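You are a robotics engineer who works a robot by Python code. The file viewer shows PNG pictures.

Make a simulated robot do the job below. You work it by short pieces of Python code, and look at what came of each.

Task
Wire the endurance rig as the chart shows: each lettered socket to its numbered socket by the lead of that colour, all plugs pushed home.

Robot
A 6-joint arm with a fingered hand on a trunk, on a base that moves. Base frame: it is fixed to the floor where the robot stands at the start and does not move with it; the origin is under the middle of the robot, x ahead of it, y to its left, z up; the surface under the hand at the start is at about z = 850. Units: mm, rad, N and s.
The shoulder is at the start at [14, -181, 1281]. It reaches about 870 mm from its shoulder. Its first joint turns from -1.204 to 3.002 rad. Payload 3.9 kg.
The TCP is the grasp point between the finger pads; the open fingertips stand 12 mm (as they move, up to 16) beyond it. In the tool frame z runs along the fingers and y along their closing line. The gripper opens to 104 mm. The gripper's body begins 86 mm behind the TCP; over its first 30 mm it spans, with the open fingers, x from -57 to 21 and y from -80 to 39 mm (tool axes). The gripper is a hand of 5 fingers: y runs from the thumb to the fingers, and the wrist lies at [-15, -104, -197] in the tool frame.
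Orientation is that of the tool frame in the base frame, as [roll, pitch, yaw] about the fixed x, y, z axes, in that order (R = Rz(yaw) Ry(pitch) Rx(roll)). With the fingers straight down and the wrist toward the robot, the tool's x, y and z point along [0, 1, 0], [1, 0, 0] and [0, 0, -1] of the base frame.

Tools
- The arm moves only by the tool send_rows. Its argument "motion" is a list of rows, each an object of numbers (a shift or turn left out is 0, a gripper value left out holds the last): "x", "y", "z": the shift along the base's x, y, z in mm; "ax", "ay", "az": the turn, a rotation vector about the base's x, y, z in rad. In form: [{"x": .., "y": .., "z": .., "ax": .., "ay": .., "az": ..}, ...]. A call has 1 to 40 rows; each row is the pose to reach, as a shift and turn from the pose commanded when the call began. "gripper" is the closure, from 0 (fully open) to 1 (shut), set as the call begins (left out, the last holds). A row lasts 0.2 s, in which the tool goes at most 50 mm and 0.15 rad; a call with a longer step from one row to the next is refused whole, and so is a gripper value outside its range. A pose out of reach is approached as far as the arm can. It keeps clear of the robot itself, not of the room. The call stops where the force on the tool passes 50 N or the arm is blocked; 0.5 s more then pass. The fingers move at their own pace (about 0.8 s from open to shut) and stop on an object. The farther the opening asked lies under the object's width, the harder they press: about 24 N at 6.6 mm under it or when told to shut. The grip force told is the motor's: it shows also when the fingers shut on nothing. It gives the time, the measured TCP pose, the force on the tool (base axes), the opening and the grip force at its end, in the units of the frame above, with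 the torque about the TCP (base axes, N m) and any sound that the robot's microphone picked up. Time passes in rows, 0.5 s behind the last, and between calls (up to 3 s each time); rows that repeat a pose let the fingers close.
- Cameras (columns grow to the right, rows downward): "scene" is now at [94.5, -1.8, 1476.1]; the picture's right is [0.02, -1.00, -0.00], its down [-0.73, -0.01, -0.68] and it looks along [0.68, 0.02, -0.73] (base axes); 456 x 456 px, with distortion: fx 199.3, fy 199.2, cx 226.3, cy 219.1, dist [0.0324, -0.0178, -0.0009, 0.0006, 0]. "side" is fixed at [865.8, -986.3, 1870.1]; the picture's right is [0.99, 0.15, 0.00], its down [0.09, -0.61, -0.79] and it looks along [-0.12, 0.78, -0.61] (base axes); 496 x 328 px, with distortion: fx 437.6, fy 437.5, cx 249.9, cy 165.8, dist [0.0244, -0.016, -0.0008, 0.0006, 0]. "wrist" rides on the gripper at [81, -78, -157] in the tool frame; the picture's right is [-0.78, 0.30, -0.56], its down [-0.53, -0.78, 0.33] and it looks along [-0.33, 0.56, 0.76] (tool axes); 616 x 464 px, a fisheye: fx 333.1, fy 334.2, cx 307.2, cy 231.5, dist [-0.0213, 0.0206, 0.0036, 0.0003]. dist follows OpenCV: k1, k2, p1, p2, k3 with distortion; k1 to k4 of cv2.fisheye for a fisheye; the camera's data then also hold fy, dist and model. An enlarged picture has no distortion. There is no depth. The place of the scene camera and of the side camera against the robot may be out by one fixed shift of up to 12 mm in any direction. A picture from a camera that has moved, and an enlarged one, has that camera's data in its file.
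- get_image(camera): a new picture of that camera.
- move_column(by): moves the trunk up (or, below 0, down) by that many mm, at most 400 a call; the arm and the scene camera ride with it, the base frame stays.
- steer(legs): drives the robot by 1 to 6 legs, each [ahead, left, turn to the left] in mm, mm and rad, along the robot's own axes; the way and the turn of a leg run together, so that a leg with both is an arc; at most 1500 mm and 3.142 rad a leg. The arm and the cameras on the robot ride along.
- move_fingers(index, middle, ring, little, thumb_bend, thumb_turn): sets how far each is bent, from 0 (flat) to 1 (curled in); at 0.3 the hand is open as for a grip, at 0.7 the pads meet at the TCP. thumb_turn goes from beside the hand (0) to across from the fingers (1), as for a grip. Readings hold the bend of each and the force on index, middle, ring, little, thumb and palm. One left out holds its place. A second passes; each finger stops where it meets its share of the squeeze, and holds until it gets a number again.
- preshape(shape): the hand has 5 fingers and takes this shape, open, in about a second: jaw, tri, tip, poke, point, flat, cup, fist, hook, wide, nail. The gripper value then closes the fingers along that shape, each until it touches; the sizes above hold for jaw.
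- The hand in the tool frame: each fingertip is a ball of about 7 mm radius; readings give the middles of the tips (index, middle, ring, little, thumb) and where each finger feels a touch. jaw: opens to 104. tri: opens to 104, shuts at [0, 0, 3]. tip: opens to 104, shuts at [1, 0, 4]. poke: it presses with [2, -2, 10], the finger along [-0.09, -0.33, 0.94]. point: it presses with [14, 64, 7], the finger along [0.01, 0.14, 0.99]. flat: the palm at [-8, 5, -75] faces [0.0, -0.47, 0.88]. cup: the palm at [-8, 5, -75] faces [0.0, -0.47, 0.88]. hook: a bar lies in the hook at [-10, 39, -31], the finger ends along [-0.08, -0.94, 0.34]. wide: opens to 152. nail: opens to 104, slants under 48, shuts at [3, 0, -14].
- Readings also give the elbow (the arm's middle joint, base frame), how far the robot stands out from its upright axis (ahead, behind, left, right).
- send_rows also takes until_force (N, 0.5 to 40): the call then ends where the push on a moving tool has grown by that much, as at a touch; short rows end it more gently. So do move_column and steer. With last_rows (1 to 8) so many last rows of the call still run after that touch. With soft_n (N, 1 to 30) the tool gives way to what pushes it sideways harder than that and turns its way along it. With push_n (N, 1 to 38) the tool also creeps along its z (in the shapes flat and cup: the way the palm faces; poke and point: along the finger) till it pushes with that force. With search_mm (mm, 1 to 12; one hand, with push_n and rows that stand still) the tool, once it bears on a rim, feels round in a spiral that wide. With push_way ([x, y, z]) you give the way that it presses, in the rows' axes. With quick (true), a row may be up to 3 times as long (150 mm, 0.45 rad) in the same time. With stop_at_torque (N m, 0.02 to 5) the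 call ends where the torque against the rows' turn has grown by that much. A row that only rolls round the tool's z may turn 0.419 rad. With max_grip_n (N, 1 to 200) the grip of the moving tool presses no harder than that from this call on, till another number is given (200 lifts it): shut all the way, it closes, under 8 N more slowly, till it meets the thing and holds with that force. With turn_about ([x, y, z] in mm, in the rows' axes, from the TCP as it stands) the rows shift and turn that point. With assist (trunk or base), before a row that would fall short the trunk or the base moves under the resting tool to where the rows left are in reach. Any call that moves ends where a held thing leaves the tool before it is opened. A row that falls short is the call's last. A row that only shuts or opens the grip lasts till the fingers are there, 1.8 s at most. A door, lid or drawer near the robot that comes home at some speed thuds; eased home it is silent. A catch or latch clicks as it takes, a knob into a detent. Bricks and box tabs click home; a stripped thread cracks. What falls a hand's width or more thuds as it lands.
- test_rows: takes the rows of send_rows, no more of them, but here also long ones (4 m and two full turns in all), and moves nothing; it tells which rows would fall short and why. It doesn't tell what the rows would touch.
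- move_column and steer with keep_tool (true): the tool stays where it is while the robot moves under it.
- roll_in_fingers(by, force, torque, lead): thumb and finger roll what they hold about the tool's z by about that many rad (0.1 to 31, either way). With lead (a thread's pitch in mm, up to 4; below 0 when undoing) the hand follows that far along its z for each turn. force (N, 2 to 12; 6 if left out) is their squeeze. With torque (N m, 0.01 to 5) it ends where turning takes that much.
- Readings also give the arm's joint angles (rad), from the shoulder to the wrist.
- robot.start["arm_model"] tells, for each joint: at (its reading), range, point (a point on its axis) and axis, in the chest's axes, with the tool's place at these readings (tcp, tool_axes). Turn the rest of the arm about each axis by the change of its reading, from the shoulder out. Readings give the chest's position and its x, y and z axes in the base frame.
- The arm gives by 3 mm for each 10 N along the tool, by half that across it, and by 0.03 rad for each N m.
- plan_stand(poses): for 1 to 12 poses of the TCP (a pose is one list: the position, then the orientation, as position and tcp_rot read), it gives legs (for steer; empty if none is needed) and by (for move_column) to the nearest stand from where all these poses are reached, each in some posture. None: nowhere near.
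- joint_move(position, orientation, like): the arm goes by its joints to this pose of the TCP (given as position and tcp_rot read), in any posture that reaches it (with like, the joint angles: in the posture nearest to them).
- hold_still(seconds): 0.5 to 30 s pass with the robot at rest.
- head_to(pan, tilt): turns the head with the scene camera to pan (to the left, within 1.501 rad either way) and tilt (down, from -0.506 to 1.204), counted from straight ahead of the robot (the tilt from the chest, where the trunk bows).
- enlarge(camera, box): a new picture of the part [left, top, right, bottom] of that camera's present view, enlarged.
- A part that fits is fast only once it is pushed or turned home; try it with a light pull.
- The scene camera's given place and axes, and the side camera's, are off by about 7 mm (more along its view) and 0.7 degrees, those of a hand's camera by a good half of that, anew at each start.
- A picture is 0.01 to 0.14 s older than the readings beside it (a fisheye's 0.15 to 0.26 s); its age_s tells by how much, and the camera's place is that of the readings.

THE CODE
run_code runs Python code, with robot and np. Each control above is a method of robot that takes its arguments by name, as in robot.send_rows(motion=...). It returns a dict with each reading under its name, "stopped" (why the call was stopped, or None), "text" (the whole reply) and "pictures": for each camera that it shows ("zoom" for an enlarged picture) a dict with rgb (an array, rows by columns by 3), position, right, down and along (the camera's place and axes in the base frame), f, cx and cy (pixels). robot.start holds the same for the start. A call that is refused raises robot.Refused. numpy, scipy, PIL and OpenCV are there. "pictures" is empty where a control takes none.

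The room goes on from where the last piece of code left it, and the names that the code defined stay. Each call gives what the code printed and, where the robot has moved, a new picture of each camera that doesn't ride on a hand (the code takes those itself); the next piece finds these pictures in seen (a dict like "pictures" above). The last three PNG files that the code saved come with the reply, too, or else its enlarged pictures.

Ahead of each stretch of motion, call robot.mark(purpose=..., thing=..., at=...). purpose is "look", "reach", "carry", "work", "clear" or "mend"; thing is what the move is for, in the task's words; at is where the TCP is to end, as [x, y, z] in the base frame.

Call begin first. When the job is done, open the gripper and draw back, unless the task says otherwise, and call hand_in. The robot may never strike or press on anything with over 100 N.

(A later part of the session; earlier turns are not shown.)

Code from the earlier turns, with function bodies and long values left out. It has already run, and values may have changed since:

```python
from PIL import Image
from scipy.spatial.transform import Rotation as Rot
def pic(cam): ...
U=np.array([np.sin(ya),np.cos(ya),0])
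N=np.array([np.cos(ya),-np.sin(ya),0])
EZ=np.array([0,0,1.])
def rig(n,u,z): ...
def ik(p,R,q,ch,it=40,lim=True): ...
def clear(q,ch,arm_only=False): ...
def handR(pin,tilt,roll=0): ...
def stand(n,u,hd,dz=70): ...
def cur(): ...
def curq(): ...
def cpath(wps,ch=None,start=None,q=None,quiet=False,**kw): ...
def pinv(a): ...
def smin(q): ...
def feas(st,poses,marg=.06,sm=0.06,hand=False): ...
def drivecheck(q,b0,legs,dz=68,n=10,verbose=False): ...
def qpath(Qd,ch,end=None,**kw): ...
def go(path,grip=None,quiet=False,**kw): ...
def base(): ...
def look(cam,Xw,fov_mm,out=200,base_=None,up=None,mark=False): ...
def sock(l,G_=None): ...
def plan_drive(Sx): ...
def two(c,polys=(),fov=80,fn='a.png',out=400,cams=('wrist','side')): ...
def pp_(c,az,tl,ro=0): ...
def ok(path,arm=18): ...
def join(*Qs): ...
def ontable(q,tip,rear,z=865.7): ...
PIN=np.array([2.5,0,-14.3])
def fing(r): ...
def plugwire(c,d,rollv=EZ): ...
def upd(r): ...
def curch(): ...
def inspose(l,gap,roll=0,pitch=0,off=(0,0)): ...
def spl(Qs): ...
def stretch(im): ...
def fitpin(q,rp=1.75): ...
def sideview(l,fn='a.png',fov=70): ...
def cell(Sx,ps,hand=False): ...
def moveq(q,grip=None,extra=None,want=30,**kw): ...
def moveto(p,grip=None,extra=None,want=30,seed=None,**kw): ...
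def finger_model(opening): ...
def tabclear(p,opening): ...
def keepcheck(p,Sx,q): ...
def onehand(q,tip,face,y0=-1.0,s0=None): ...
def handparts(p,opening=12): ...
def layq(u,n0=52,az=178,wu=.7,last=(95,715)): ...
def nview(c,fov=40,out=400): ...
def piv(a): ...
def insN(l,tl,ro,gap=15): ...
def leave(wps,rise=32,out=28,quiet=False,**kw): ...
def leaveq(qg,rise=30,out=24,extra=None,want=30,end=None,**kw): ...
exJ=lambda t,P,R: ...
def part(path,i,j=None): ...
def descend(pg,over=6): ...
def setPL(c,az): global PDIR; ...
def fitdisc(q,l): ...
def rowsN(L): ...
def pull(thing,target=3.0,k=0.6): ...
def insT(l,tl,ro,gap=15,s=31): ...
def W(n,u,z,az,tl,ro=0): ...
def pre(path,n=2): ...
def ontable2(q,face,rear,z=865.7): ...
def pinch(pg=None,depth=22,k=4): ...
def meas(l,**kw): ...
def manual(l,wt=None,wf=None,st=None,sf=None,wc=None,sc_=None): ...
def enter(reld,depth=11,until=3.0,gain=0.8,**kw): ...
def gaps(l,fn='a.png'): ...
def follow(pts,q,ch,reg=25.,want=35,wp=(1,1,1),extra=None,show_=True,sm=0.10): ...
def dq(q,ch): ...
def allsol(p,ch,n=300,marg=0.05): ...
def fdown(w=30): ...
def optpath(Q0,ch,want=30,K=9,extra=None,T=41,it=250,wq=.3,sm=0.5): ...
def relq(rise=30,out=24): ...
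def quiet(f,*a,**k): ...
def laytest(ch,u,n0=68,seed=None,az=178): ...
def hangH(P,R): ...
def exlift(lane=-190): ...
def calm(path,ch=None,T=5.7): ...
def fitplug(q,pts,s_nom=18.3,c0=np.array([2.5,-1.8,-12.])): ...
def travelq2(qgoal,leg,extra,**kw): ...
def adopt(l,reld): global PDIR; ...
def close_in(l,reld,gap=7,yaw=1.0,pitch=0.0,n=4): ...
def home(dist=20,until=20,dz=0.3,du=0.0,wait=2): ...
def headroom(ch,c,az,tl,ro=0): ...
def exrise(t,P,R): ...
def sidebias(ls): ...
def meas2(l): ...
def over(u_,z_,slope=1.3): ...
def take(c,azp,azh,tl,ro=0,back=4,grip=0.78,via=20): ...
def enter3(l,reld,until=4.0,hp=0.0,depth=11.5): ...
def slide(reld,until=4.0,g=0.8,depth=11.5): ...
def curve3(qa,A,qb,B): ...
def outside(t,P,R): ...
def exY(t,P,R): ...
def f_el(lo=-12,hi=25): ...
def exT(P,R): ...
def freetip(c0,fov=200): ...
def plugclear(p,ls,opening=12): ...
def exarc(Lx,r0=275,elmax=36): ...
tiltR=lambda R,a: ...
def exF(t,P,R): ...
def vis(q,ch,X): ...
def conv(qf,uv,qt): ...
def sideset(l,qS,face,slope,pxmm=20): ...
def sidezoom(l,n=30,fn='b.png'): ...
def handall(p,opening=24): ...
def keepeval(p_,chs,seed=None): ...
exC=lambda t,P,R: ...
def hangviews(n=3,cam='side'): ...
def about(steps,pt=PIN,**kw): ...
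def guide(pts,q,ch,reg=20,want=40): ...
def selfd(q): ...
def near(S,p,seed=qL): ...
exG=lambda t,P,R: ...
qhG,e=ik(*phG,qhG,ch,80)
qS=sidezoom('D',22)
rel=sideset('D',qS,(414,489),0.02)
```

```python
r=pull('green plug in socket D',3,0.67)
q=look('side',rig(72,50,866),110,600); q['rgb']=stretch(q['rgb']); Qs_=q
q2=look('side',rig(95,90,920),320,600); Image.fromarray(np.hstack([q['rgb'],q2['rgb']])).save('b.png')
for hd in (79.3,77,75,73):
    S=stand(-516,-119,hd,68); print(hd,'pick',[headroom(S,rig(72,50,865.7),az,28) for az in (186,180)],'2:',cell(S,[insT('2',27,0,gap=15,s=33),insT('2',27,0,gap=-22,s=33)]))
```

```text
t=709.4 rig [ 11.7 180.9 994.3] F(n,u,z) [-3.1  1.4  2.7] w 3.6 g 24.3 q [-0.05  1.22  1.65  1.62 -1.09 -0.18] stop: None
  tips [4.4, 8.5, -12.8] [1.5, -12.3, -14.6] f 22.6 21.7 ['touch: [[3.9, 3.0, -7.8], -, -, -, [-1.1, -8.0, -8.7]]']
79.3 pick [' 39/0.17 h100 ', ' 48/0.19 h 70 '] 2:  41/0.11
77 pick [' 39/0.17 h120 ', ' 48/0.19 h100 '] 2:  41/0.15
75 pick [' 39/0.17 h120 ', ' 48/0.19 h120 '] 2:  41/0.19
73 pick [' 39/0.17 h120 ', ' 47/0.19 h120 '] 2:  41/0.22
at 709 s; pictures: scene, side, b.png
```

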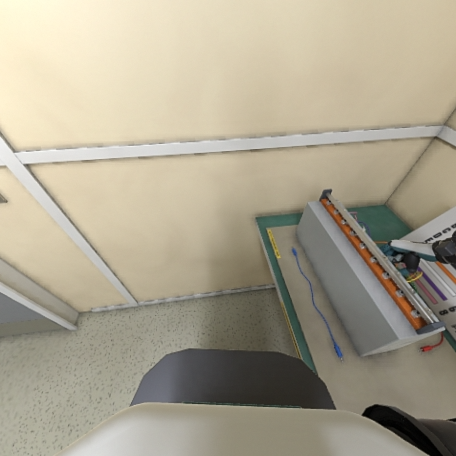

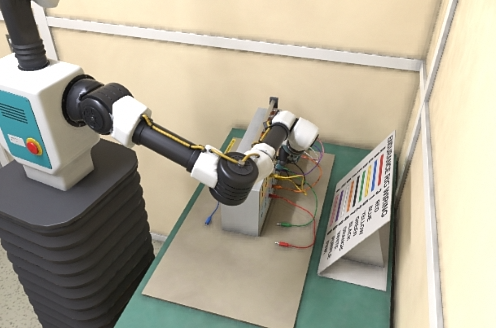

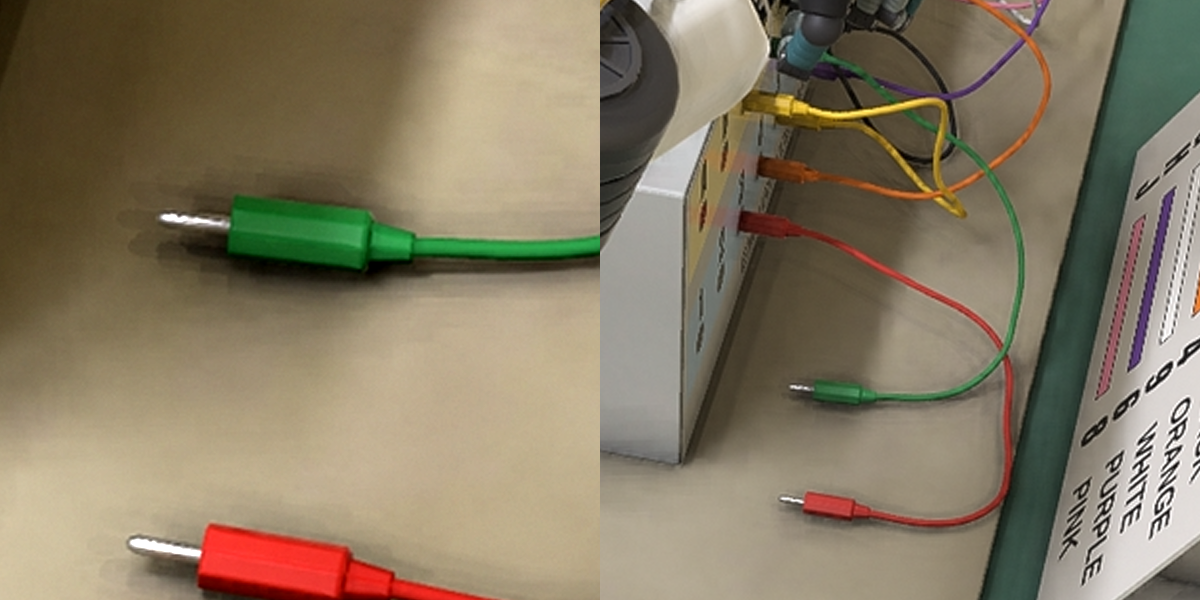

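```python
cF,azF=ontable(Qs_,(160,218),(414,246)); ch=curch()
pp,R_=cur(); up=-R_[:,2]; up=up-N*(up@N); up/=np.linalg.norm(up)
R1=cpath([(pp+up*13+N*7,tiltR(R_,2)),(pp+up*30+N*24,tiltR(R_,8))],v=2,v0=2,v1=2)[2]
ph=pp_(cF+30*EZ-4.5*pinv(azF),183,29,0); qh=feas(ch,[ph])[1][0]; dq(qh,ch)
azx=lambda a:(lambda P_,R_:(((np.degrees(np.arctan2(R_[:,:,0]@U,R_[:,:,0]@N))-a+180)%360-180)*.6)[:,None])
Qg=follow([(52,135,1032),(64,85,1015),(72,68,950)],R1[-1],ch,reg=25,want=35,extra=azx(183))
Qd=join(R1,spl([R1[-1],*Qg,qh])[1:])
pth=ok(qpath(Qd,ch,end=ph,v=30,acc=5,v0=4,v1=5))
for i in range(0,len(pth[0]),1): print(plugclear((pth[0][i],pth[1][i]),['C'],16)['C'][0],end=' '); dq(pth[2][i],ch)
```

```text
len 47.3 centre [ 69.6  67.3 865.7] az -174.7
rows 21 arm 67 rig@0 | hand 5 rig@0 | marg 0.66 j4@20 | smin 0.17@2 | dq 0.02 | err 0.000 | q [ 0.18  1.14  1.42  1.7  -1.34 -0.26]
[ 69.  67. 882.] az  176 el  14 z [-0.5 -0.  -0.9] [-0.14  1.13  1.05  2.11 -1.15 -0.9 ] (40, 'table', 5) [0.18]
[  57.  135. 1032.] az  179 el  10 z [-0.4 -0.3 -0.9] [ 0.14  1.23  1.38  1.75 -1.47 -0.31] (63, 'rig', 5) [0.16]
[  64.   85. 1015.] az -178 el   9 z [-0.4 -0.4 -0.8] [ 0.06  1.27  1.38  1.73 -1.55 -0.36] (59, 'rig', 5) [0.15]
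[ 72.  68. 950.] az -178 el   6 z [-0.3 -0.4 -0.8] [-0.01  1.18  1.32  1.64 -1.45 -0.45] (65, 'rig', 5) [0.17]
rows 18 arm 53 chart@17 | hand 5 rig@0 | marg 0.46 j4@8 | smin 0.15@8 | dq 0.11 | err 0.000 | q [-0.14  1.13  1.05  2.11 -1.15 -0.9 ]
0.0 [ 12. 181. 994.] az  179 el   3 z [-0.3 -0.2 -0.9] [-0.04  1.21  1.64  1.61 -1.11 -0.18] (5, 'rig', 5) [0.17]
4.2 [  14.  182. 1000.] az  178 el   3 z [-0.3 -0.2 -0.9] [-0.02  1.21  1.63  1.63 -1.13 -0.19] (9, 'rig', 5) [0.17]
11.9 [  20.  183. 1008.] az  178 el   5 z [-0.3 -0.2 -0.9] [ 0.02  1.21  1.59  1.66 -1.17 -0.21] (18, 'rig', 5) [0.17]
21.2 [  27.  185. 1017.] az  178 el   7 z [-0.4 -0.2 -0.9] [ 0.09  1.18  1.51  1.68 -1.25 -0.24] (31, 'rig', 5) [0.18]
31.1 [  38.  182. 1025.] az  177 el  10 z [-0.4 -0.2 -0.9] [ 0.17  1.15  1.42  1.7  -1.35 -0.27] (46, 'rig', 5) [0.19]
39.0 [  48.  162. 1031.] az  178 el  11 z [-0.4 -0.2 -0.9] [ 0.17  1.19  1.39  1.73 -1.4  -0.28] (57, 'rig', 5) [0.18]
38.4 [  57.  136. 1032.] az  179 el  10 z [-0.4 -0.3 -0.9] [ 0.14  1.23  1.38  1.75 -1.46 -0.31] (63, 'rig', 5) [0.16]
29.7 [  61.  109. 1025.] az -180 el   9 z [-0.4 -0.4 -0.8] [ 0.1   1.25  1.38  1.75 -1.52 -0.33] (61, 'rig', 5) [0.15]
23.1 [  64.   84. 1012.] az -178 el   8 z [-0.4 -0.4 -0.8] [ 0.05  1.26  1.38  1.73 -1.54 -0.37] (59, 'rig', 5) [0.15]
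26.4 [ 68.  75. 986.] az -178 el   7 z [-0.3 -0.5 -0.8] [ 0.02  1.23  1.36  1.68 -1.51 -0.4 ] (61, 'rig', 5) [0.15]
32.4 [ 70.  70. 958.] az -178 el   6 z [-0.3 -0.4 -0.8] [-0.    1.19  1.33  1.64 -1.47 -0.44] (64, 'rig', 5) [0.17]
44.7 [ 74.  62. 932.] az -179 el   6 z [-0.3 -0.4 -0.8] [-0.04  1.16  1.28  1.65 -1.4  -0.51] (68, 'rig', 5) [0.17]
61.8 [ 73.  55. 905.] az -179 el   8 z [-0.4 -0.3 -0.9] [-0.08  1.14  1.21  1.73 -1.32 -0.62] (59, 'table', 5) [0.18]
71.2 [ 70.  55. 891.] az  180 el  10 z [-0.4 -0.2 -0.9] [-0.11  1.13  1.15  1.85 -1.25 -0.72] (46, 'table', 5) [0.18]
75.0 [ 68.  58. 885.] az  179 el  12 z [-0.4 -0.2 -0.9] [-0.12  1.13  1.11  1.94 -1.21 -0.79] (41, 'table', 5) [0.18]
76.6 [ 68.  62. 882.] az  178 el  13 z [-0.5 -0.1 -0.9] [-0.13  1.13  1.08  2.02 -1.18 -0.84] (40, 'table', 5) [0.18]
77.2 [ 69.  65. 882.] az  177 el  14 z [-0.5 -0.1 -0.9] [-0.14  1.13  1.06  2.07 -1.16 -0.88] (40, 'table', 5) [0.18]
77.6 [ 69.  67. 882.] az  176 el  14 z [-0.5 -0.  -0.9] [-0.14  1.13  1.05  2.11 -1.15 -0.9 ] (40, 'table', 5) [0.18]
at 709 s; pictures: none, as the robot has not moved
```

```python
robot.mark(purpose='clear',thing='green plug in socket D',at=pth[0][5].tolist())
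r=go(pre(part(pth,0,6),2),grip=0.85); fing(r)
robot.mark(purpose='reach',thing='free green plug',at=(ph[0]-EZ*28).tolist())
r=go(part(pth,5),grip=0.78); fing(r)
robot.get_image(camera='wrist'); QQ=two(cF,plugwire(cF,pinv(azF)),80,'a.png',500)
p=pic('wrist'); Image.fromarray(p['rgb']).save('b.png')
```

```text
t=712.9 rig [  51.7  162.5 1028.7] F(n,u,z) [-0.2  0.2 -0.2] w 16.5 g 0.0 q [ 0.15  1.2   1.39  1.75 -1.38 -0.29] stop: None
  tips [3.4, 15.9, -12.8] [3.3, -16.1, -15.0] f 0.1 0.0 []
t=716.5 rig [ 72.7  66.5 881. ] F(n,u,z) [0.2 0.  1. ] w 23.8 g 0.1 q [-0.14  1.13  1.04  2.11 -1.15 -0.91] stop: None
  tips [2.2, 19.0, -13.9] [3.8, -20.1, -14.8] f 0.0 0.1 []
at 717 s; pictures: scene, side, a.png, b.png
```

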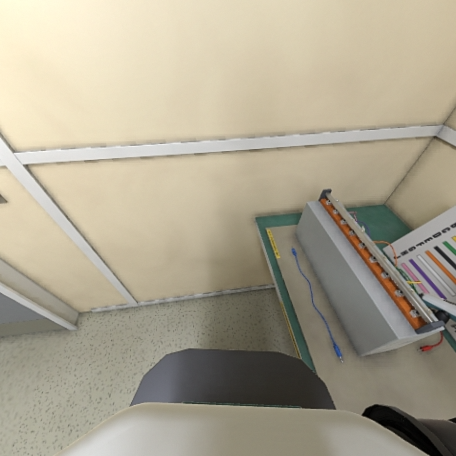

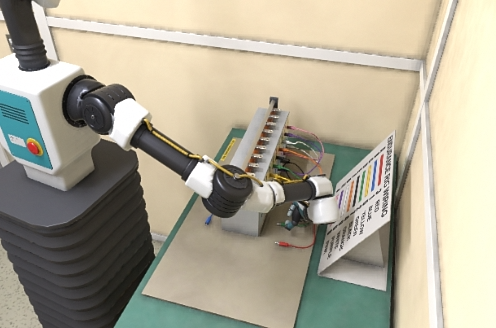

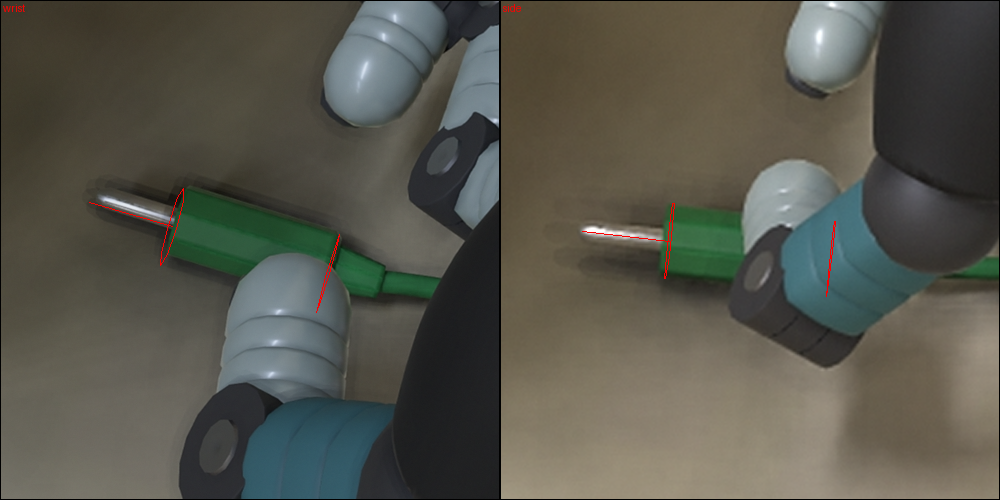

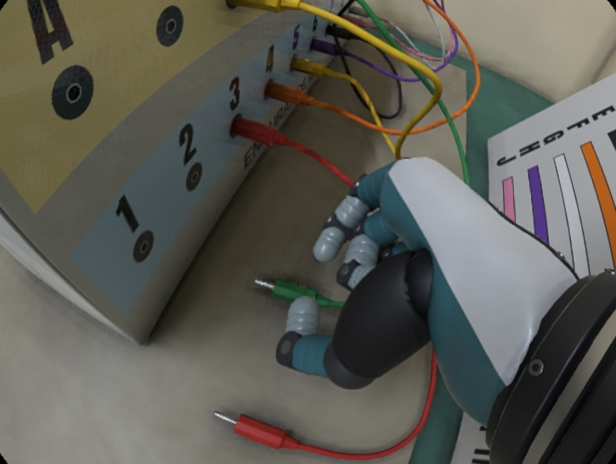

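```python
c,az=ontable(QQ[0],(97,197),(385,282))
pg=pp_(c+2.5*EZ-5*pinv(az),182,30,-0.5); print(cell(curch(),[pg]))
r=pinch(pg); setPL(c,az)
robot.get_image(camera='wrist'); QQ=two(c,plugwire(c,pinv(az)),80,'a.png',500)
```

```text
len 48.2 centre [ 70.3  68.7 865.7] az -174.5
 36/0.16
t=718.8 rig [ 69.   70.1 853.5] F(n,u,z) [ 0.5 -0.8  2.7] w 23.0 g 0.0 q [-0.01  1.02  0.91  2.   -1.22 -0.95] stop: stopped in row 9: the force on the tool changed by as much as was asked; the commanded pose now lies on the row's line, as far along as the tool got
tip heights [866.34 868.05]
t=721.1 rig [ 69.5  70.6 853.3] F(n,u,z) [-0.  -0.7  2.8] w 4.5 g 6.0 q [-0.    1.02  0.9   2.   -1.22 -0.95] stop: None
  tips [4.2, 8.7, -12.4] [2.9, -14.0, -15.3] f 7.4 7.6 ['touch: [[2.7, 4.2, -12.0], -, -, -, [2.9, -8.8, -11.6]]']
PL [28.9 -3.5  2.5] [ 0.86 -0.06  0.5 ] pinch from face 17.4 c [  1.8  -1.6 -13.3]
at 721 s; pictures: scene, side, a.png
```

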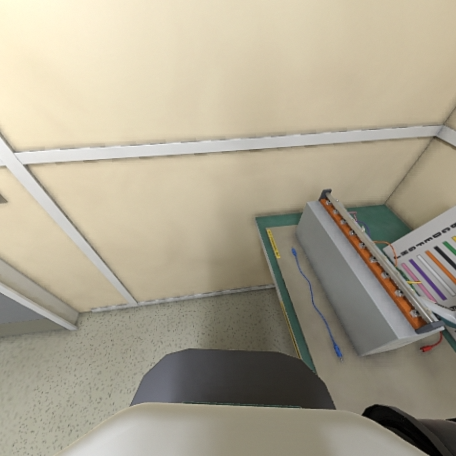

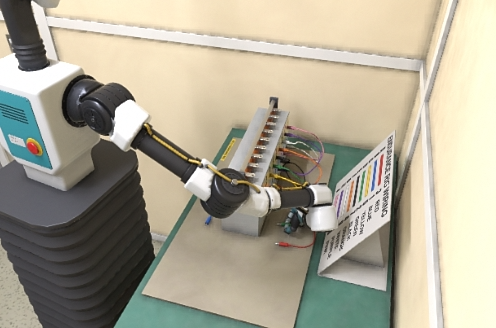

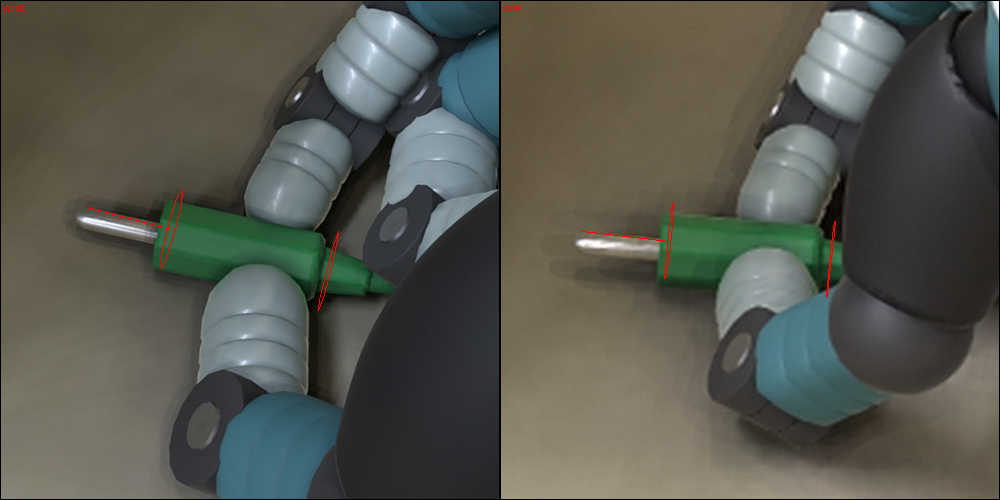

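```python
c,az=ontable(QQ[0],(77,217),(370,281)); setPL(c,az); ch=curch()
for hd in (79.3,77,75,72):
  S=stand(-516,-119,hd,68)
  for pit in (0,-4):
    p_=inspose('2',7,0,pit); cc,qq=feas(S,[p_,(p_[0]-N*30,p_[1])],sm=0); print(hd,pit,cc.round(),smin(qq).round(2),[vis(qq[0],S,sock('2')+N*n) for n in (0,7,21)])
```

```text
len 47.9 centre [ 69.3  67.7 865.7] az -171.9
PL [29.7 -5.7  2.9] [ 0.86 -0.11  0.5 ] pinch from face 18.6 c [  1.7  -2.2 -13.4]
79.3 0 [69. 39.] [0.14 0.1 ] [10, 11, 15]
79.3 -4 [ 62. -99.] [0.1  0.06] [33, 33, 31]
77 0 [69. 39.] [0.17 0.14] [-10, -7, 0]
77 -4 [62. 32.] [0.14 0.1 ] [3, 5, 11]
75 0 [69. 39.] [0.2  0.18] [-15, -10, 0]
75 -4 [62. 32.] [0.18 0.14] [-10, -5, 4]
72 0 [69. 39.] [0.24 0.23] [-12, -8, 0]
72 -4 [62. 32.] [0.23 0.22] [-5, -1, 6]
at 721 s; pictures: none, as the robot has not moved
```

```python
p_=inspose('2',12,0,0); pp,R_=cur()
pth=ok(cpath([(pp+EZ*20-N*3+U*2,R_),(p_[0]+N*9-EZ*8,p_[1]),p_],v=16,v0=4,v1=3,acc=4))
robot.mark(purpose='carry',thing='green plug into socket 2',at=p_[0].tolist())
r=go(pre(pth,3),grip=1.0,max_grip_n=200); fing(r); robot.get_image(camera='wrist'); rel=meas('2')
```

```text
rows 8 arm 36 chart@0 | hand 10 table@0 | marg 0.42 j3@7 | smin 0.14@7 | dq 0.15 | err 0.000 | q [-0.48  1.35  1.35  2.44 -0.76 -0.78]
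t=724.3 rig [ 41.3  87.2 906.3] F(n,u,z) [ 0.9 -0.7  0.5] w 3.3 g 10.7 q [-0.49  1.35  1.35  2.47 -0.75 -0.81] stop: None
  tips [5.6, 8.2, -13.4] [3.0, -12.3, -15.1] f 10.8 10.9 ['touch: [[4.4, 3.0, -11.5], -, -, -, [4.6, -7.9, -11.4]]']
wrist disc [122. 131.] 46 tip [255.2 146.4] base [395.  142.6] 5.9
side disc [115.4 132.9] 33 tip [251.3 138.9] base [390.1 141.1] 6.0
tip rel socket (n,u,z) [14.07 -2.38  1.41] res [ 0.01 -0.01 -0.02  0.01] model says [13.08 -0.43 -0.72] pin yaw -4.4 pitch 5.4
at 724 s; pictures: scene, side, a.png
```

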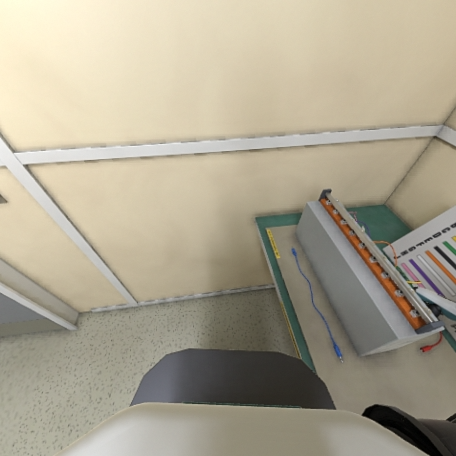

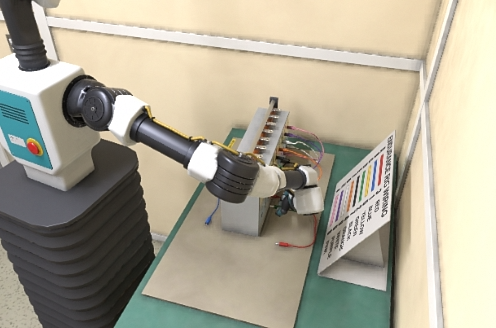

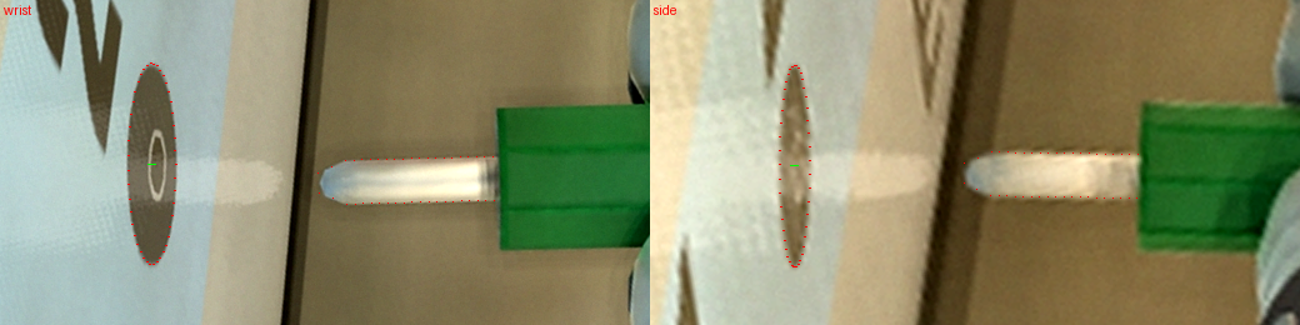

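```python
def preview(l,rel,yaw,pitch,S=None):
    pp,R_=cur(); S=S or curch(); d=rel[1]; rv=np.cross(d,-N); rv=EZ*(rv@EZ)*yaw+U*(rv@U)*pitch; Rn=Rot.from_rotvec(rv).as_matrix()@R_
    tt=R_.T@(sock(l)+np.array(rel[0])@np.array([N,U,EZ])-pp); ps=[(sock(l)+N*g_-Rn@tt,Rn) for g_ in (5,-14,-26)]
    cc,qq=feas(S,ps,sm=-1); return cc.round(),smin(qq).round(2),vis(qq[0],S,sock(l))
for y_,p2_ in ((0,0),(0.4,0.3),(0.7,0.5)):
    print(y_,p2_,preview('2',rel,y_,p2_),preview('2',rel,y_,p2_,stand(-516,-119,77,68)))
```

```text
0 0 (array([66., 47., 35.]), array([0.14, 0.11, 0.1 ]), 8) (array([66., 47., 35.]), array([0.18, 0.16, 0.14]), -11)
0.4 0.3 (array([ 61.,  42., -99.]), array([0.11, 0.09, 0.07]), 21) (array([61., 42., 30.]), array([0.15, 0.13, 0.11]), -4)
0.7 0.5 (array([ 57., -99., -99.]), array([0.09, 0.07, 0.06]), 32) (array([57., 38., 26.]), array([0.13, 0.11, 0.09]), 2)
at 724 s; pictures: none, as the robot has not moved
```

```python
r=close_in('2',rel,4.5,0.3,0.2); robot.get_image(camera='wrist'); rel=meas('2'); print(preview('2',rel,0,0))
```

```text
PL [29.7 -7.6  0.5] [ 0.89 -0.18  0.41]
rows 5 arm 62 rig@4 | hand 28 rig@4 | marg 0.30 j3@4 | smin 0.12@4 | dq 0.04 | err 0.000 | q [-0.57  1.41  1.41  2.56 -0.65 -0.84]
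t=725.4 rig [ 31.6  88.7 905.7] F(n,u,z) [ 0.5 -0.5  0.2] w 3.3 g 10.6 q [-0.57  1.41  1.41  2.55 -0.65 -0.83] stop: None
  tips [5.6, 8.2, -13.4] [3.5, -13.4, -14.5] f 10.7 10.8 ['touch: [[6.1, 2.4, -10.6], -, -, -, [5.0, -7.6, -11.6]]']
wrist disc [148.1 127.3] 34 tip [198.5 116.4] base [338.5 116.5] 6.4
side disc [160.6 136.2] 21 tip [203.7 107.3] base [343.1 118.4] 4.7
tip rel socket (n,u,z) [ 5.4  -1.26  5.12] res [-0.16 -0.01  0.16  0.02] model says [ 4.03 -0.34  0.39] pin yaw -5.2 pitch 11.2
(array([62., 43., 31.]), array([0.14, 0.11, 0.1 ]), 8)
at 725 s; pictures: scene, side, a.png
```

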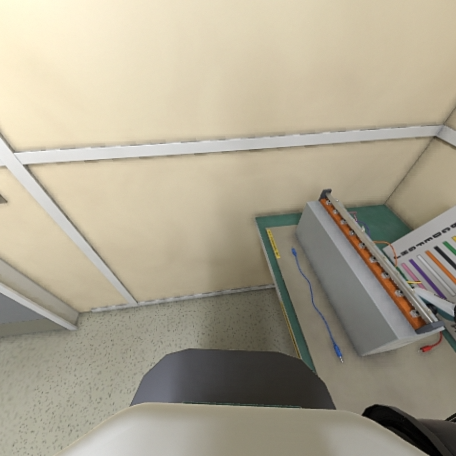

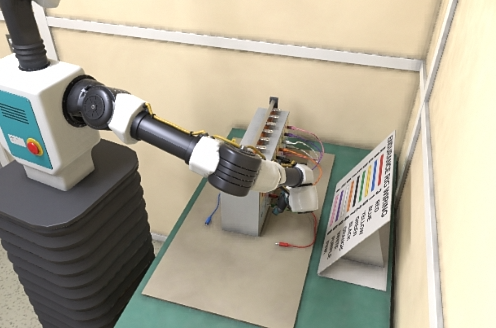

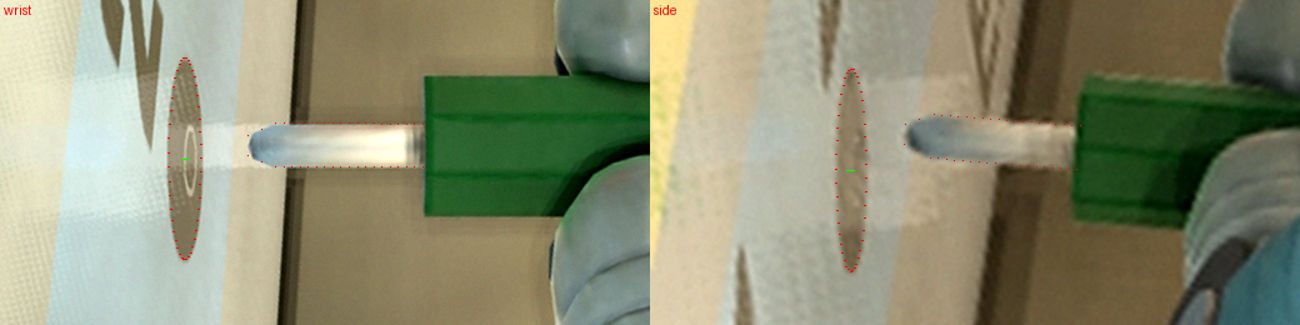

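```python
r=upd(robot.hold_still(seconds=1)); fing(r); rel=meas('2')
p=pic('wrist'); q=look('side',rig(95,90,920),300,464); Image.fromarray(np.hstack([p['rgb'],q['rgb']])).save('b.png')
```

```text
tips [5.6, 8.2, -13.4] [3.5, -13.4, -14.5] f 10.5 10.6 ['touch: [[6.1, 3.0, -10.6], -, -, -, [4.5, -8.0, -13.3]]']
wrist disc [150.6 131.9] 33 tip [191.   99.8] base [330.8 107.4] 6.3
side disc [160.5 136.9] 20 tip [202.  104.8] base [341.3 117.3] 4.5
tip rel socket (n,u,z) [4.15 2.62 1.95] res [-0.02  0.01  0.01  0.  ] model says [ 4.06 -0.35  0.44] pin yaw 0.1 pitch 6.9
at 726 s; pictures: scene, side, a.png, b.png
```

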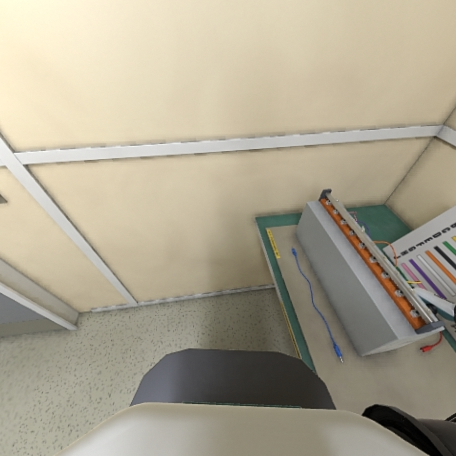

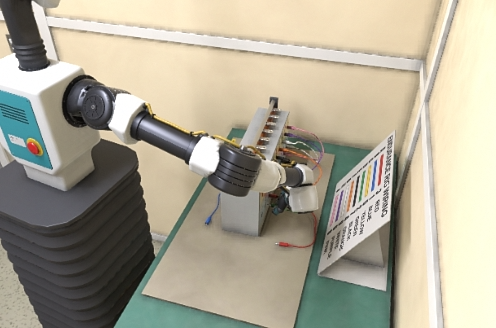

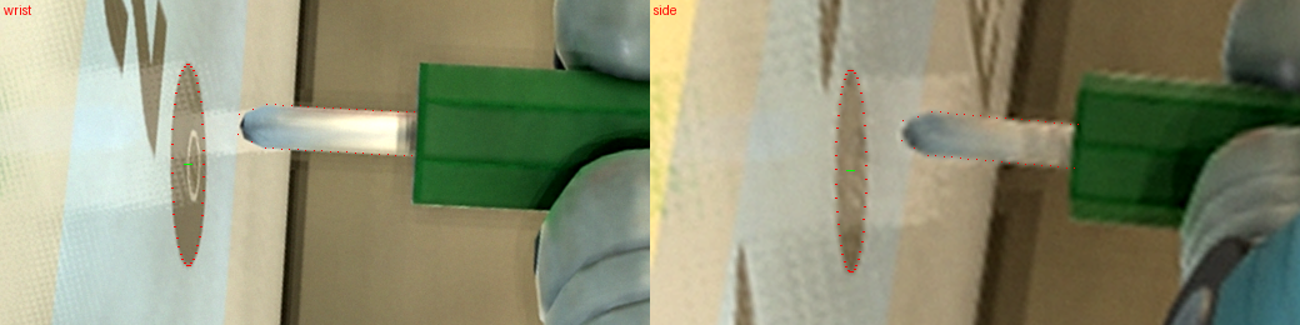

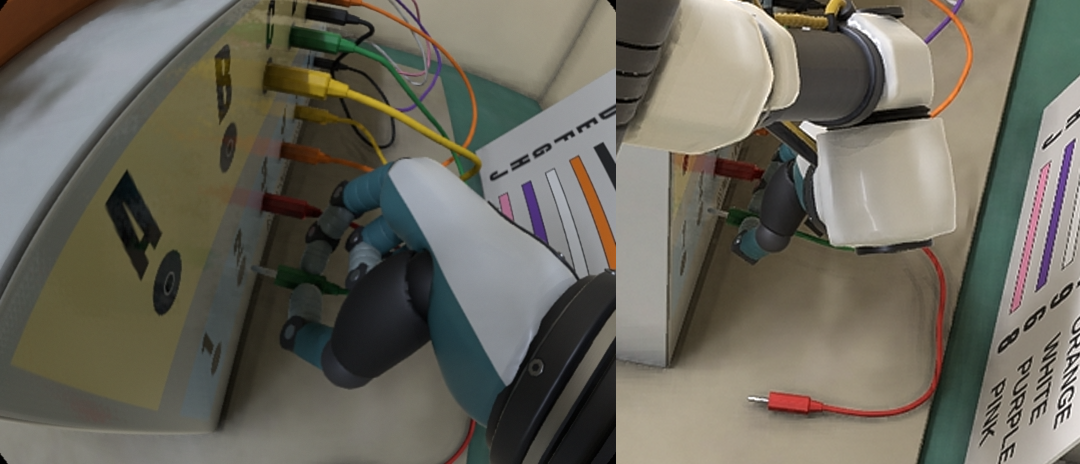

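```python
robot.mark(purpose='work',thing='green plug into socket 2',at=(cur()[0]-N*19).tolist())
adopt('2',rel); dep=slide(rel,until=4.5,g=0.9)
robot.get_image(camera='wrist'); sideview('2')
```

```text
PL [30.7 -4.6 -0.7] [ 0.92 -0.12  0.38]
t=728.3 rig [ 19.9  86.6 906.7] F(n,u,z) [-0.6 -2.6 -0.6] w 2.9 g 20.6 q [-0.65  1.47  1.44  2.69 -0.6  -0.92] stop: stopped in row 6: the force on the tool changed by as much as was asked; the commanded pose now lies on the row's line, as far along as the tool got
  tips [4.1, 6.9, -13.1] [3.5, -13.4, -14.5] f 17.2 20.3 ['touch: [[3.2, 3.0, -12.3], -, -, -, [5.5, -7.3, -11.6]]']
moved [-11.6  -2.    1. ] pin in by 7.5 [([2.0, -36.0, -15.0], np.float64(1.1)), ([2.0, -36.0, -15.0], np.float64(1.6)), ([2.0, -36.0, -15.0], np.float64(3.1))]
at 728 s; pictures: scene, side, a.png
```

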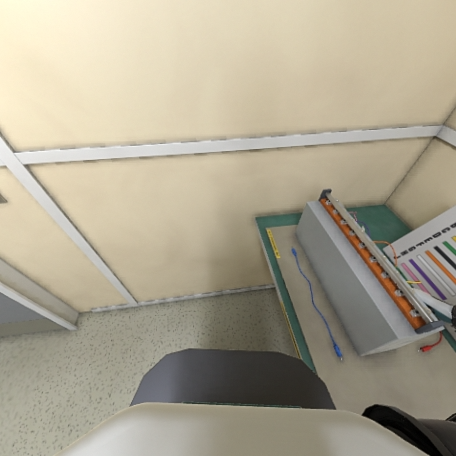

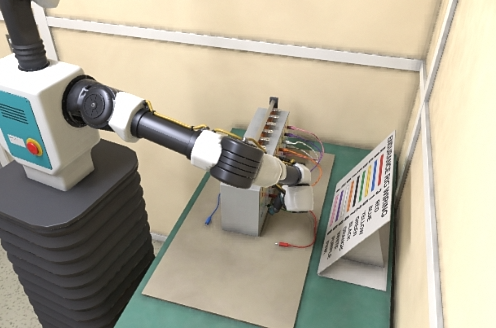

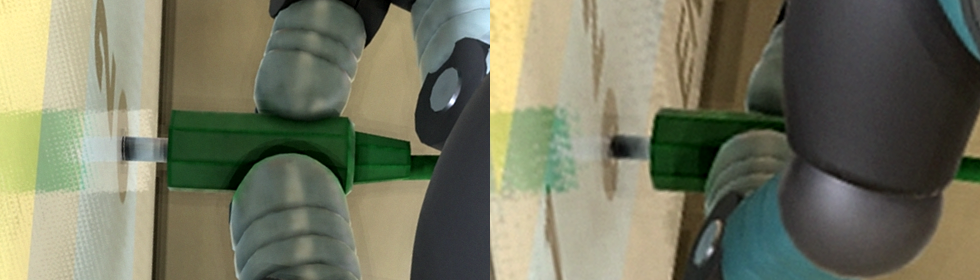

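```python
pp,R_=cur(); ch=curch()
for dn,du,a in ((-10,-2,0),(-18,-3,0),(-18,-3,2),(-18,-3,4)):
    Rn=tiltR(R_,a); P_=pp+R_@PIN+N*dn+U*du-Rn@PIN; q,e=ik(P_,Rn,curq(),ch,40); print(dn,du,a,q.round(2),round(float(e),4),smin(q).round(2))
print(robot.test_rows(motion=rowsN([(-6,-1,0),(-12,-2,0),(-19,-3,0)]))['text'][:300])
print(robot.start['arm_model'] if isinstance(robot.start['arm_model'],str) else [j['range'] for j in robot.start['arm_model']['joints']])
```

```text
-10 -2 0 [-0.71  1.51  1.46  2.81 -0.57 -0.99] 0.0 [0.08]
-18 -3 0 [-0.75  1.55  1.48  2.86 -0.55 -1.06] 0.0542 [0.07]
-18 -3 2 [-0.7   1.5   1.47  2.81 -0.59 -0.99] 0.0 [0.09]
-18 -3 4 [-0.65  1.45  1.45  2.74 -0.64 -0.93] 0.0 [0.11]
every row is in reach
fingertips at the last pose, as now bent (base frame): [[764.0, 42.0, 921.0], [795.0, 25.0, 955.0], [812.0, 19.0, 953.0], [824.0, 15.0, 952.0], [760.0, 22.0, 923.0]]
Traceback (most recent call last):
  File "code419", line 5, in <module>
    print(robot.start['arm_model'] if isinstance(robot.start['arm_model'],str) else [j['range'] for j in robot.start['arm_model']['joints']])
                                                                                                         ~~~~~~~~~~~~~~~~~~~~~~~~^^^^^^^^^^
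KeyError: 'joints'
at 728 s; pictures: scene, side
```

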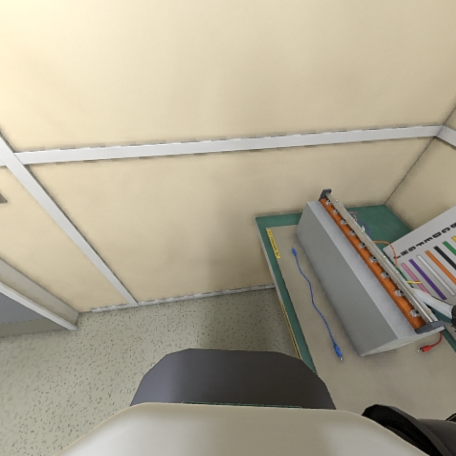

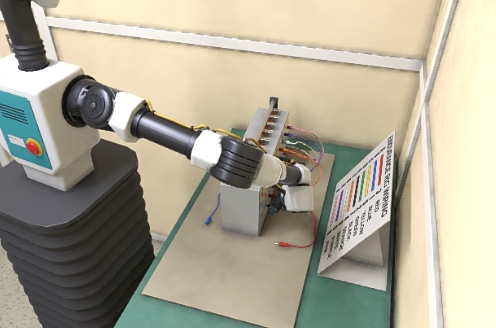

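```python
r=about([(-2.5,-1,0.3,0.8),(-5,-1.8,0.5,1.6),(-8,-2.4,0.6,2.4),(-11,-2.8,0.6,3),(-14,-3,0.6,3),(-16.5,-3.2,0.6,3),(-19,-3.3,0.6,3),(-19,-3.3,0.6,3)],until_force=27)
robot.get_image(camera='wrist'); gaps('2'); print(sidebias(['1','A']).round(1))
```

```text
t=730.2 rig [  9.1  85.9 907.5] F(n,u,z) [15.5  2.5 -1. ] w 3.4 g 24.1 q [-0.69  1.5   1.45  2.8  -0.6  -0.98] stop: None
  tips [3.9, 7.6, -13.3] [2.4, -12.0, -16.1] f 24.6 21.9 ['touch: [[3.7, 4.4, -11.2], -, -, -, [4.0, -7.3, -11.4]]', 'heard: snap']
pinch moved [-10.2  -0.8   0.6] tilt 31.6
[[-21.5   4.5  25.1]
 [-21.2   5.5  31.6]]
at 730 s; pictures: scene, side, a.png
```

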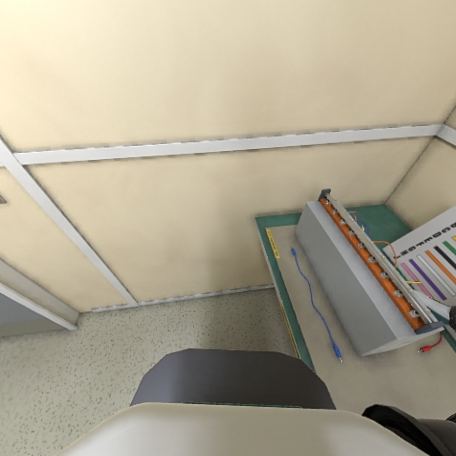

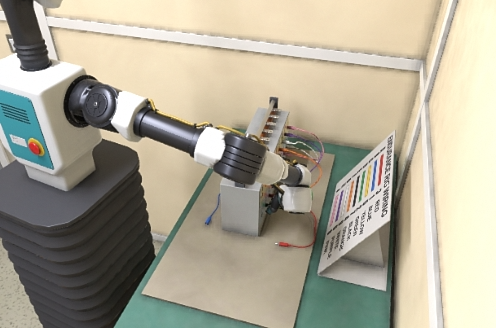

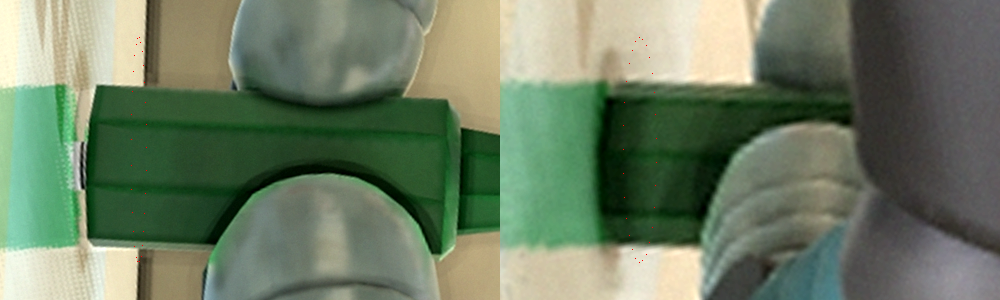

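```python
r=pull('green plug in socket 2',3,0.67); robot.get_image(camera='wrist'); robot.get_image(camera='wrist'); gaps('2')
q=look('side',rig(95,70,920),340,600); Image.fromarray(q['rgb']).save('b.png')
```

```text
t=731.2 rig [ 11.6  85.7 907.6] F(n,u,z) [-2.7  2.6 -2.6] w 2.1 g 23.7 q [-0.64  1.45  1.43  2.7  -0.65 -0.91] stop: None
  tips [2.9, 7.9, -12.4] [3.8, -11.9, -16.1] f 22.5 19.8 ['touch: [[3.4, 4.2, -11.5], -, -, -, [4.8, -7.1, -10.6]]']
at 731 s; pictures: scene, side, a.png, b.png
```

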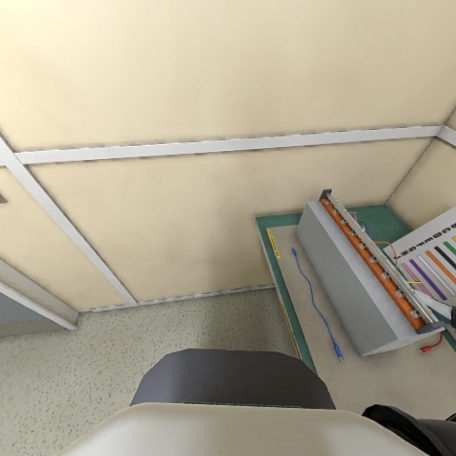

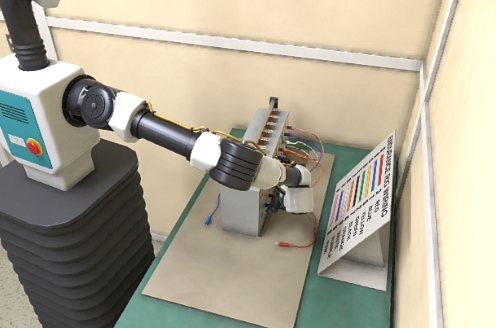

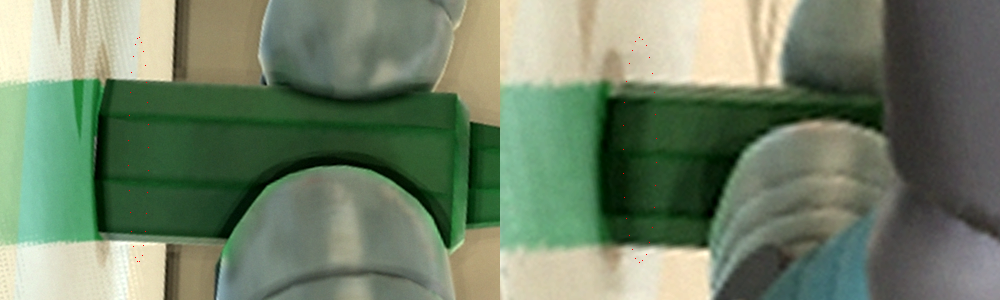

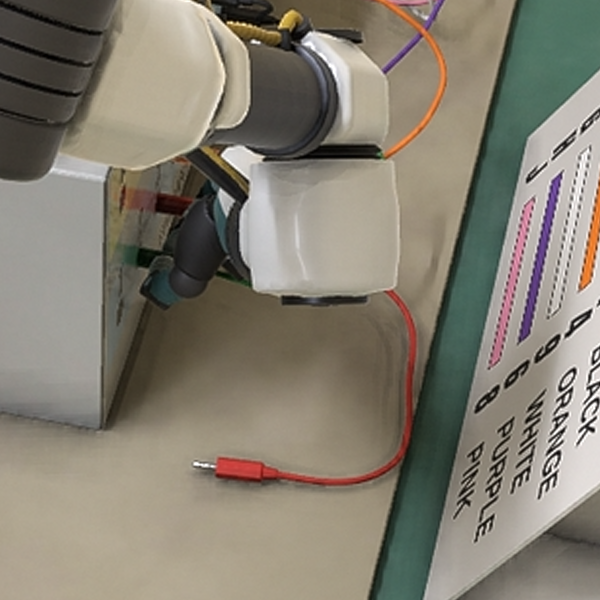

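```python
ch=curch(); PDIR=np.array([np.cos(np.radians(28)),0,np.sin(np.radians(28))])
PT=np.array([14,63,0.])   # middle of the index tip in the shape 'point'
def ppoint(n,u,z,az=90,tl=8,ro=0): R=handR(pinv(az),tl,ro); return (rig(n,u,z)-R@PT,R)
SG_=(-572,-100,105); cG_=stand(*SG_,68)
for tl in (5,10,15):
  for ro in (0,-8):
    for n,z in ((-141,868),(-172,868),(-141,900)):
        p_=ppoint(n,361,z,90,tl,ro); q,e=ik(*p_,qhG,cG_,80); print(tl,ro,n,z,q.round(2),round(float(e),3),clear(q,cG_,True),clear(q,cG_),selfd(q).round(),smin(q).round(2))
pp,R_=cur()
rel_=cpath([(pp+N*14+EZ*1,R_),(pp+N*38+EZ*12-U*2,R_),(pp+N*54+EZ*29-U*10,R_)],v=2,v0=2,v1=2)[2]
```

```text
5 0 -141 868 [-0.02  0.38  1.64 -0.27 -1.71  1.83] 0.0 (86, 'rig', 2) (43, 'rig', 5) [76.] [0.43]
5 0 -172 868 [ 0.    0.28  1.64 -0.37 -1.73  1.8 ] 0.0 (106, 'table', 4) (48, 'table', 5) [46.] [0.45]
5 0 -141 900 [-0.02  0.41  1.73 -0.24 -1.8   1.8 ] 0.0 (76, 'rig', 2) (43, 'rig', 5) [88.] [0.39]
5 -8 -141 868 [-0.    0.29  1.54 -0.49 -1.66  1.82] 0.0 (87, 'table', 4) (38, 'table', 5) [48.] [0.47]
5 -8 -172 868 [ 0.02  0.21  1.54 -0.58 -1.68  1.81] 0.0 (90, 'table', 4) (38, 'table', 5) [21.] [0.49]
5 -8 -141 900 [ 0.    0.32  1.64 -0.47 -1.75  1.78] 0.0 (106, 'rig', 2) (51, 'rig', 5) [57.] [0.45]
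10 0 -141 868 [-0.08  0.38  1.68 -0.29 -1.64  1.9 ] 0.0 (81, 'rig', 2) (43, 'table', 5) [77.] [0.43]
10 0 -172 868 [-0.05  0.28  1.68 -0.38 -1.66  1.87] 0.0 (102, 'table', 4) (43, 'table', 5) [46.] [0.45]
10 0 -141 900 [-0.08  0.42  1.78 -0.25 -1.73  1.88] 0.0 (70, 'rig', 2) (43, 'rig', 5) [89.] [0.39]
10 -8 -141 868 [-0.05  0.29  1.58 -0.51 -1.59  1.89] 0.0 (82, 'table', 4) (36, 'table', 5) [49.] [0.47]
10 -8 -172 868 [-0.03  0.21  1.58 -0.6  -1.6   1.87] 0.0 (86, 'table', 4) (36, 'table', 5) [21.] [0.49]
10 -8 -141 900 [-0.05  0.32  1.68 -0.48 -1.68  1.85] 0.0 (100, 'rig', 2) (50, 'rig', 5) [58.] [0.45]
15 0 -141 868 [-0.13  0.38  1.71 -0.31 -1.56  1.98] 0.0 (77, 'rig', 2) (37, 'table', 5) [78.] [0.43]
15 0 -172 868 [-0.1   0.28  1.71 -0.41 -1.58  1.94] 0.0 (96, 'table', 4) (37, 'table', 5) [46.] [0.45]
15 0 -141 900 [-0.14  0.42  1.81 -0.27 -1.66  1.96] 0.0 (65, 'rig', 2) (43, 'rig', 5) [90.] [0.39]
15 -8 -141 868 [-0.11  0.29  1.61 -0.53 -1.51  1.97] 0.0 (77, 'table', 4) (31, 'table', 5) [49.] [0.47]
15 -8 -172 868 [-0.08  0.2   1.61 -0.62 -1.53  1.95] 0.0 (80, 'table', 4) (31, 'table', 5) [20.] [0.48]
15 -8 -141 900 [-0.11  0.32  1.71 -0.5  -1.6   1.92] 0.0 (96, 'rig', 2) (49, 'rig', 5) [59.] [0.45]
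rows 34 arm 48 rig@0 | hand 19 rig@0 | marg 0.16 j3@33 | smin 0.10@33 | dq 0.02 | err 0.000 | q [-0.56  1.46  1.24  2.7  -0.85 -0.92]
at 731 s; pictures: none, as the robot has not moved
```

```python
qT=np.array([0.30,1.32,1.56,1.98,-1.8,0.2]); dq(qT,ch); leg=plan_drive(SG_); print(drivecheck(qT,base(),[leg],n=24))
exU=lambda t,P,R:(np.minimum(np.maximum(P[...,1]-72,0),np.maximum(1060-P[...,2],0))**2).sum(1)/40
Gm=follow([(66,62,990),(50,70,1070)],rel_[-1],ch,reg=25,want=40)
Qm=optpath(np.vstack([rel_[-1],Gm,qT]),ch,want=40,K=6,extra=exU)
pth=ok(qpath(join(rel_,Qm[1:]),ch,v=34,acc=6,v0=4,v1=6))
for i in range(len(pth[0])): print(plugclear((pth[0][i],pth[1][i]),['C'],16)['C'][0],end=' '); dq(pth[2][i],ch)
```

```text
[ -21.  122. 1153.] az -176 el  13 z [-0.6 -0.5 -0.6] [ 0.3   1.32  1.56  1.98 -1.8   0.2 ] (80, 'bar', 5) [0.15]
leg [21.511, 54.955, 0.449] gaps [23, 32, 41, 50, 59, 69, 72] ((-100, 'rig', 5, np.float64(0.8)), 23, 36)
((41, 'bar', 5, np.float64(0.4)), 23, 36)
[ 66.  63. 989.] az  177 el  14 z [-0.7  0.  -0.7] [-0.47  1.47  1.09  2.75 -1.17 -0.88] (76, 'chart', 4) [0.1]
[  50.   71. 1069.] az -171 el  23 z [-0.8 -0.  -0.6] [-0.28  1.47  1.02  2.76 -1.5  -0.83] (80, 'chart', 4) [0.1]
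cost 3.2 82
rows 17 arm 48 rig@0 | hand 19 rig@0 | marg 0.18 j3@5 | smin 0.09@9 | dq 0.15 | err 0.000 | q [ 0.3   1.32  1.56  1.98 -1.8   0.2 ]
29.3 [ 12.  86. 908.] az  173 el   4 z [-0.5  0.1 -0.8] [-0.63  1.45  1.43  2.69 -0.65 -0.9 ] (19, 'rig', 5) [0.11]
30.7 [ 16.  86. 908.] az  173 el   4 z [-0.5  0.1 -0.8] [-0.61  1.43  1.42  2.66 -0.67 -0.88] (23, 'rig', 5) [0.11]
33.3 [ 25.  86. 909.] az  173 el   4 z [-0.5  0.1 -0.8] [-0.57  1.4   1.39  2.6  -0.71 -0.85] (32, 'rig', 5) [0.12]
39.0 [ 41.  85. 915.] az  173 el   4 z [-0.5  0.1 -0.8] [-0.52  1.39  1.33  2.57 -0.77 -0.84] (47, 'rig', 5) [0.13]
48.9 [ 59.  80. 928.] az  173 el   4 z [-0.5  0.1 -0.8] [-0.52  1.42  1.27  2.61 -0.83 -0.87] (66, 'rig', 5) [0.12]
53.6 [ 66.  72. 944.] az  174 el   5 z [-0.5  0.  -0.8] [-0.54  1.47  1.22  2.68 -0.91 -0.89] (76, 'rig', 5) [0.1]
48.9 [ 66.  66. 967.] az  177 el   9 z [-0.6 -0.  -0.8] [-0.48  1.47  1.18  2.63 -1.06 -0.82] (82, 'rig', 5) [0.1]
44.3 [ 65.  65. 997.] az  179 el  13 z [-0.7 -0.1 -0.8] [-0.39  1.48  1.14  2.57 -1.21 -0.73] (83, 'rig', 5) [0.09]
50.1 [  63.   68. 1029.] az -179 el  16 z [-0.7 -0.1 -0.7] [-0.3   1.48  1.13  2.52 -1.33 -0.65] (84, 'rig', 5) [0.09]
65.5 [  57.   74. 1060.] az -177 el  18 z [-0.7 -0.2 -0.7] [-0.19  1.48  1.15  2.46 -1.44 -0.55] (89, 'rig', 5) [0.09]
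75.3 [  43.   83. 1082.] az -175 el  19 z [-0.7 -0.3 -0.7] [-0.09  1.47  1.22  2.35 -1.51 -0.4 ] (88, 'rig', 5) [0.1]
86.4 [  28.   95. 1100.] az -175 el  18 z [-0.7 -0.3 -0.6] [ 0.01  1.44  1.31  2.25 -1.57 -0.25] (86, 'bar', 5) [0.11]
100.8 [  13.  103. 1116.] az -175 el  18 z [-0.7 -0.4 -0.6] [ 0.1   1.41  1.38  2.16 -1.64 -0.11] (84, 'bar', 5) [0.12]
113.0 [   1.  111. 1130.] az -175 el  16 z [-0.6 -0.4 -0.6] [ 0.17  1.38  1.45  2.09 -1.69  0.01] (79, 'bar', 5) [0.13]
122.4 [  -9.  116. 1141.] az -175 el  15 z [-0.6 -0.5 -0.6] [ 0.23  1.36  1.5   2.04 -1.74  0.1 ] (79, 'bar', 5) [0.14]
129.3 [ -17.  120. 1149.] az -175 el  14 z [-0.6 -0.5 -0.6] [ 0.28  1.33  1.54  2.   -1.78  0.16] (79, 'bar', 5) [0.15]
133.7 [ -21.  122. 1153.] az -176 el  13 z [-0.6 -0.5 -0.6] [ 0.3   1.32  1.56  1.98 -1.8   0.2 ] (80, 'bar', 5) [0.15]
at 731 s; pictures: none, as the robot has not moved
```

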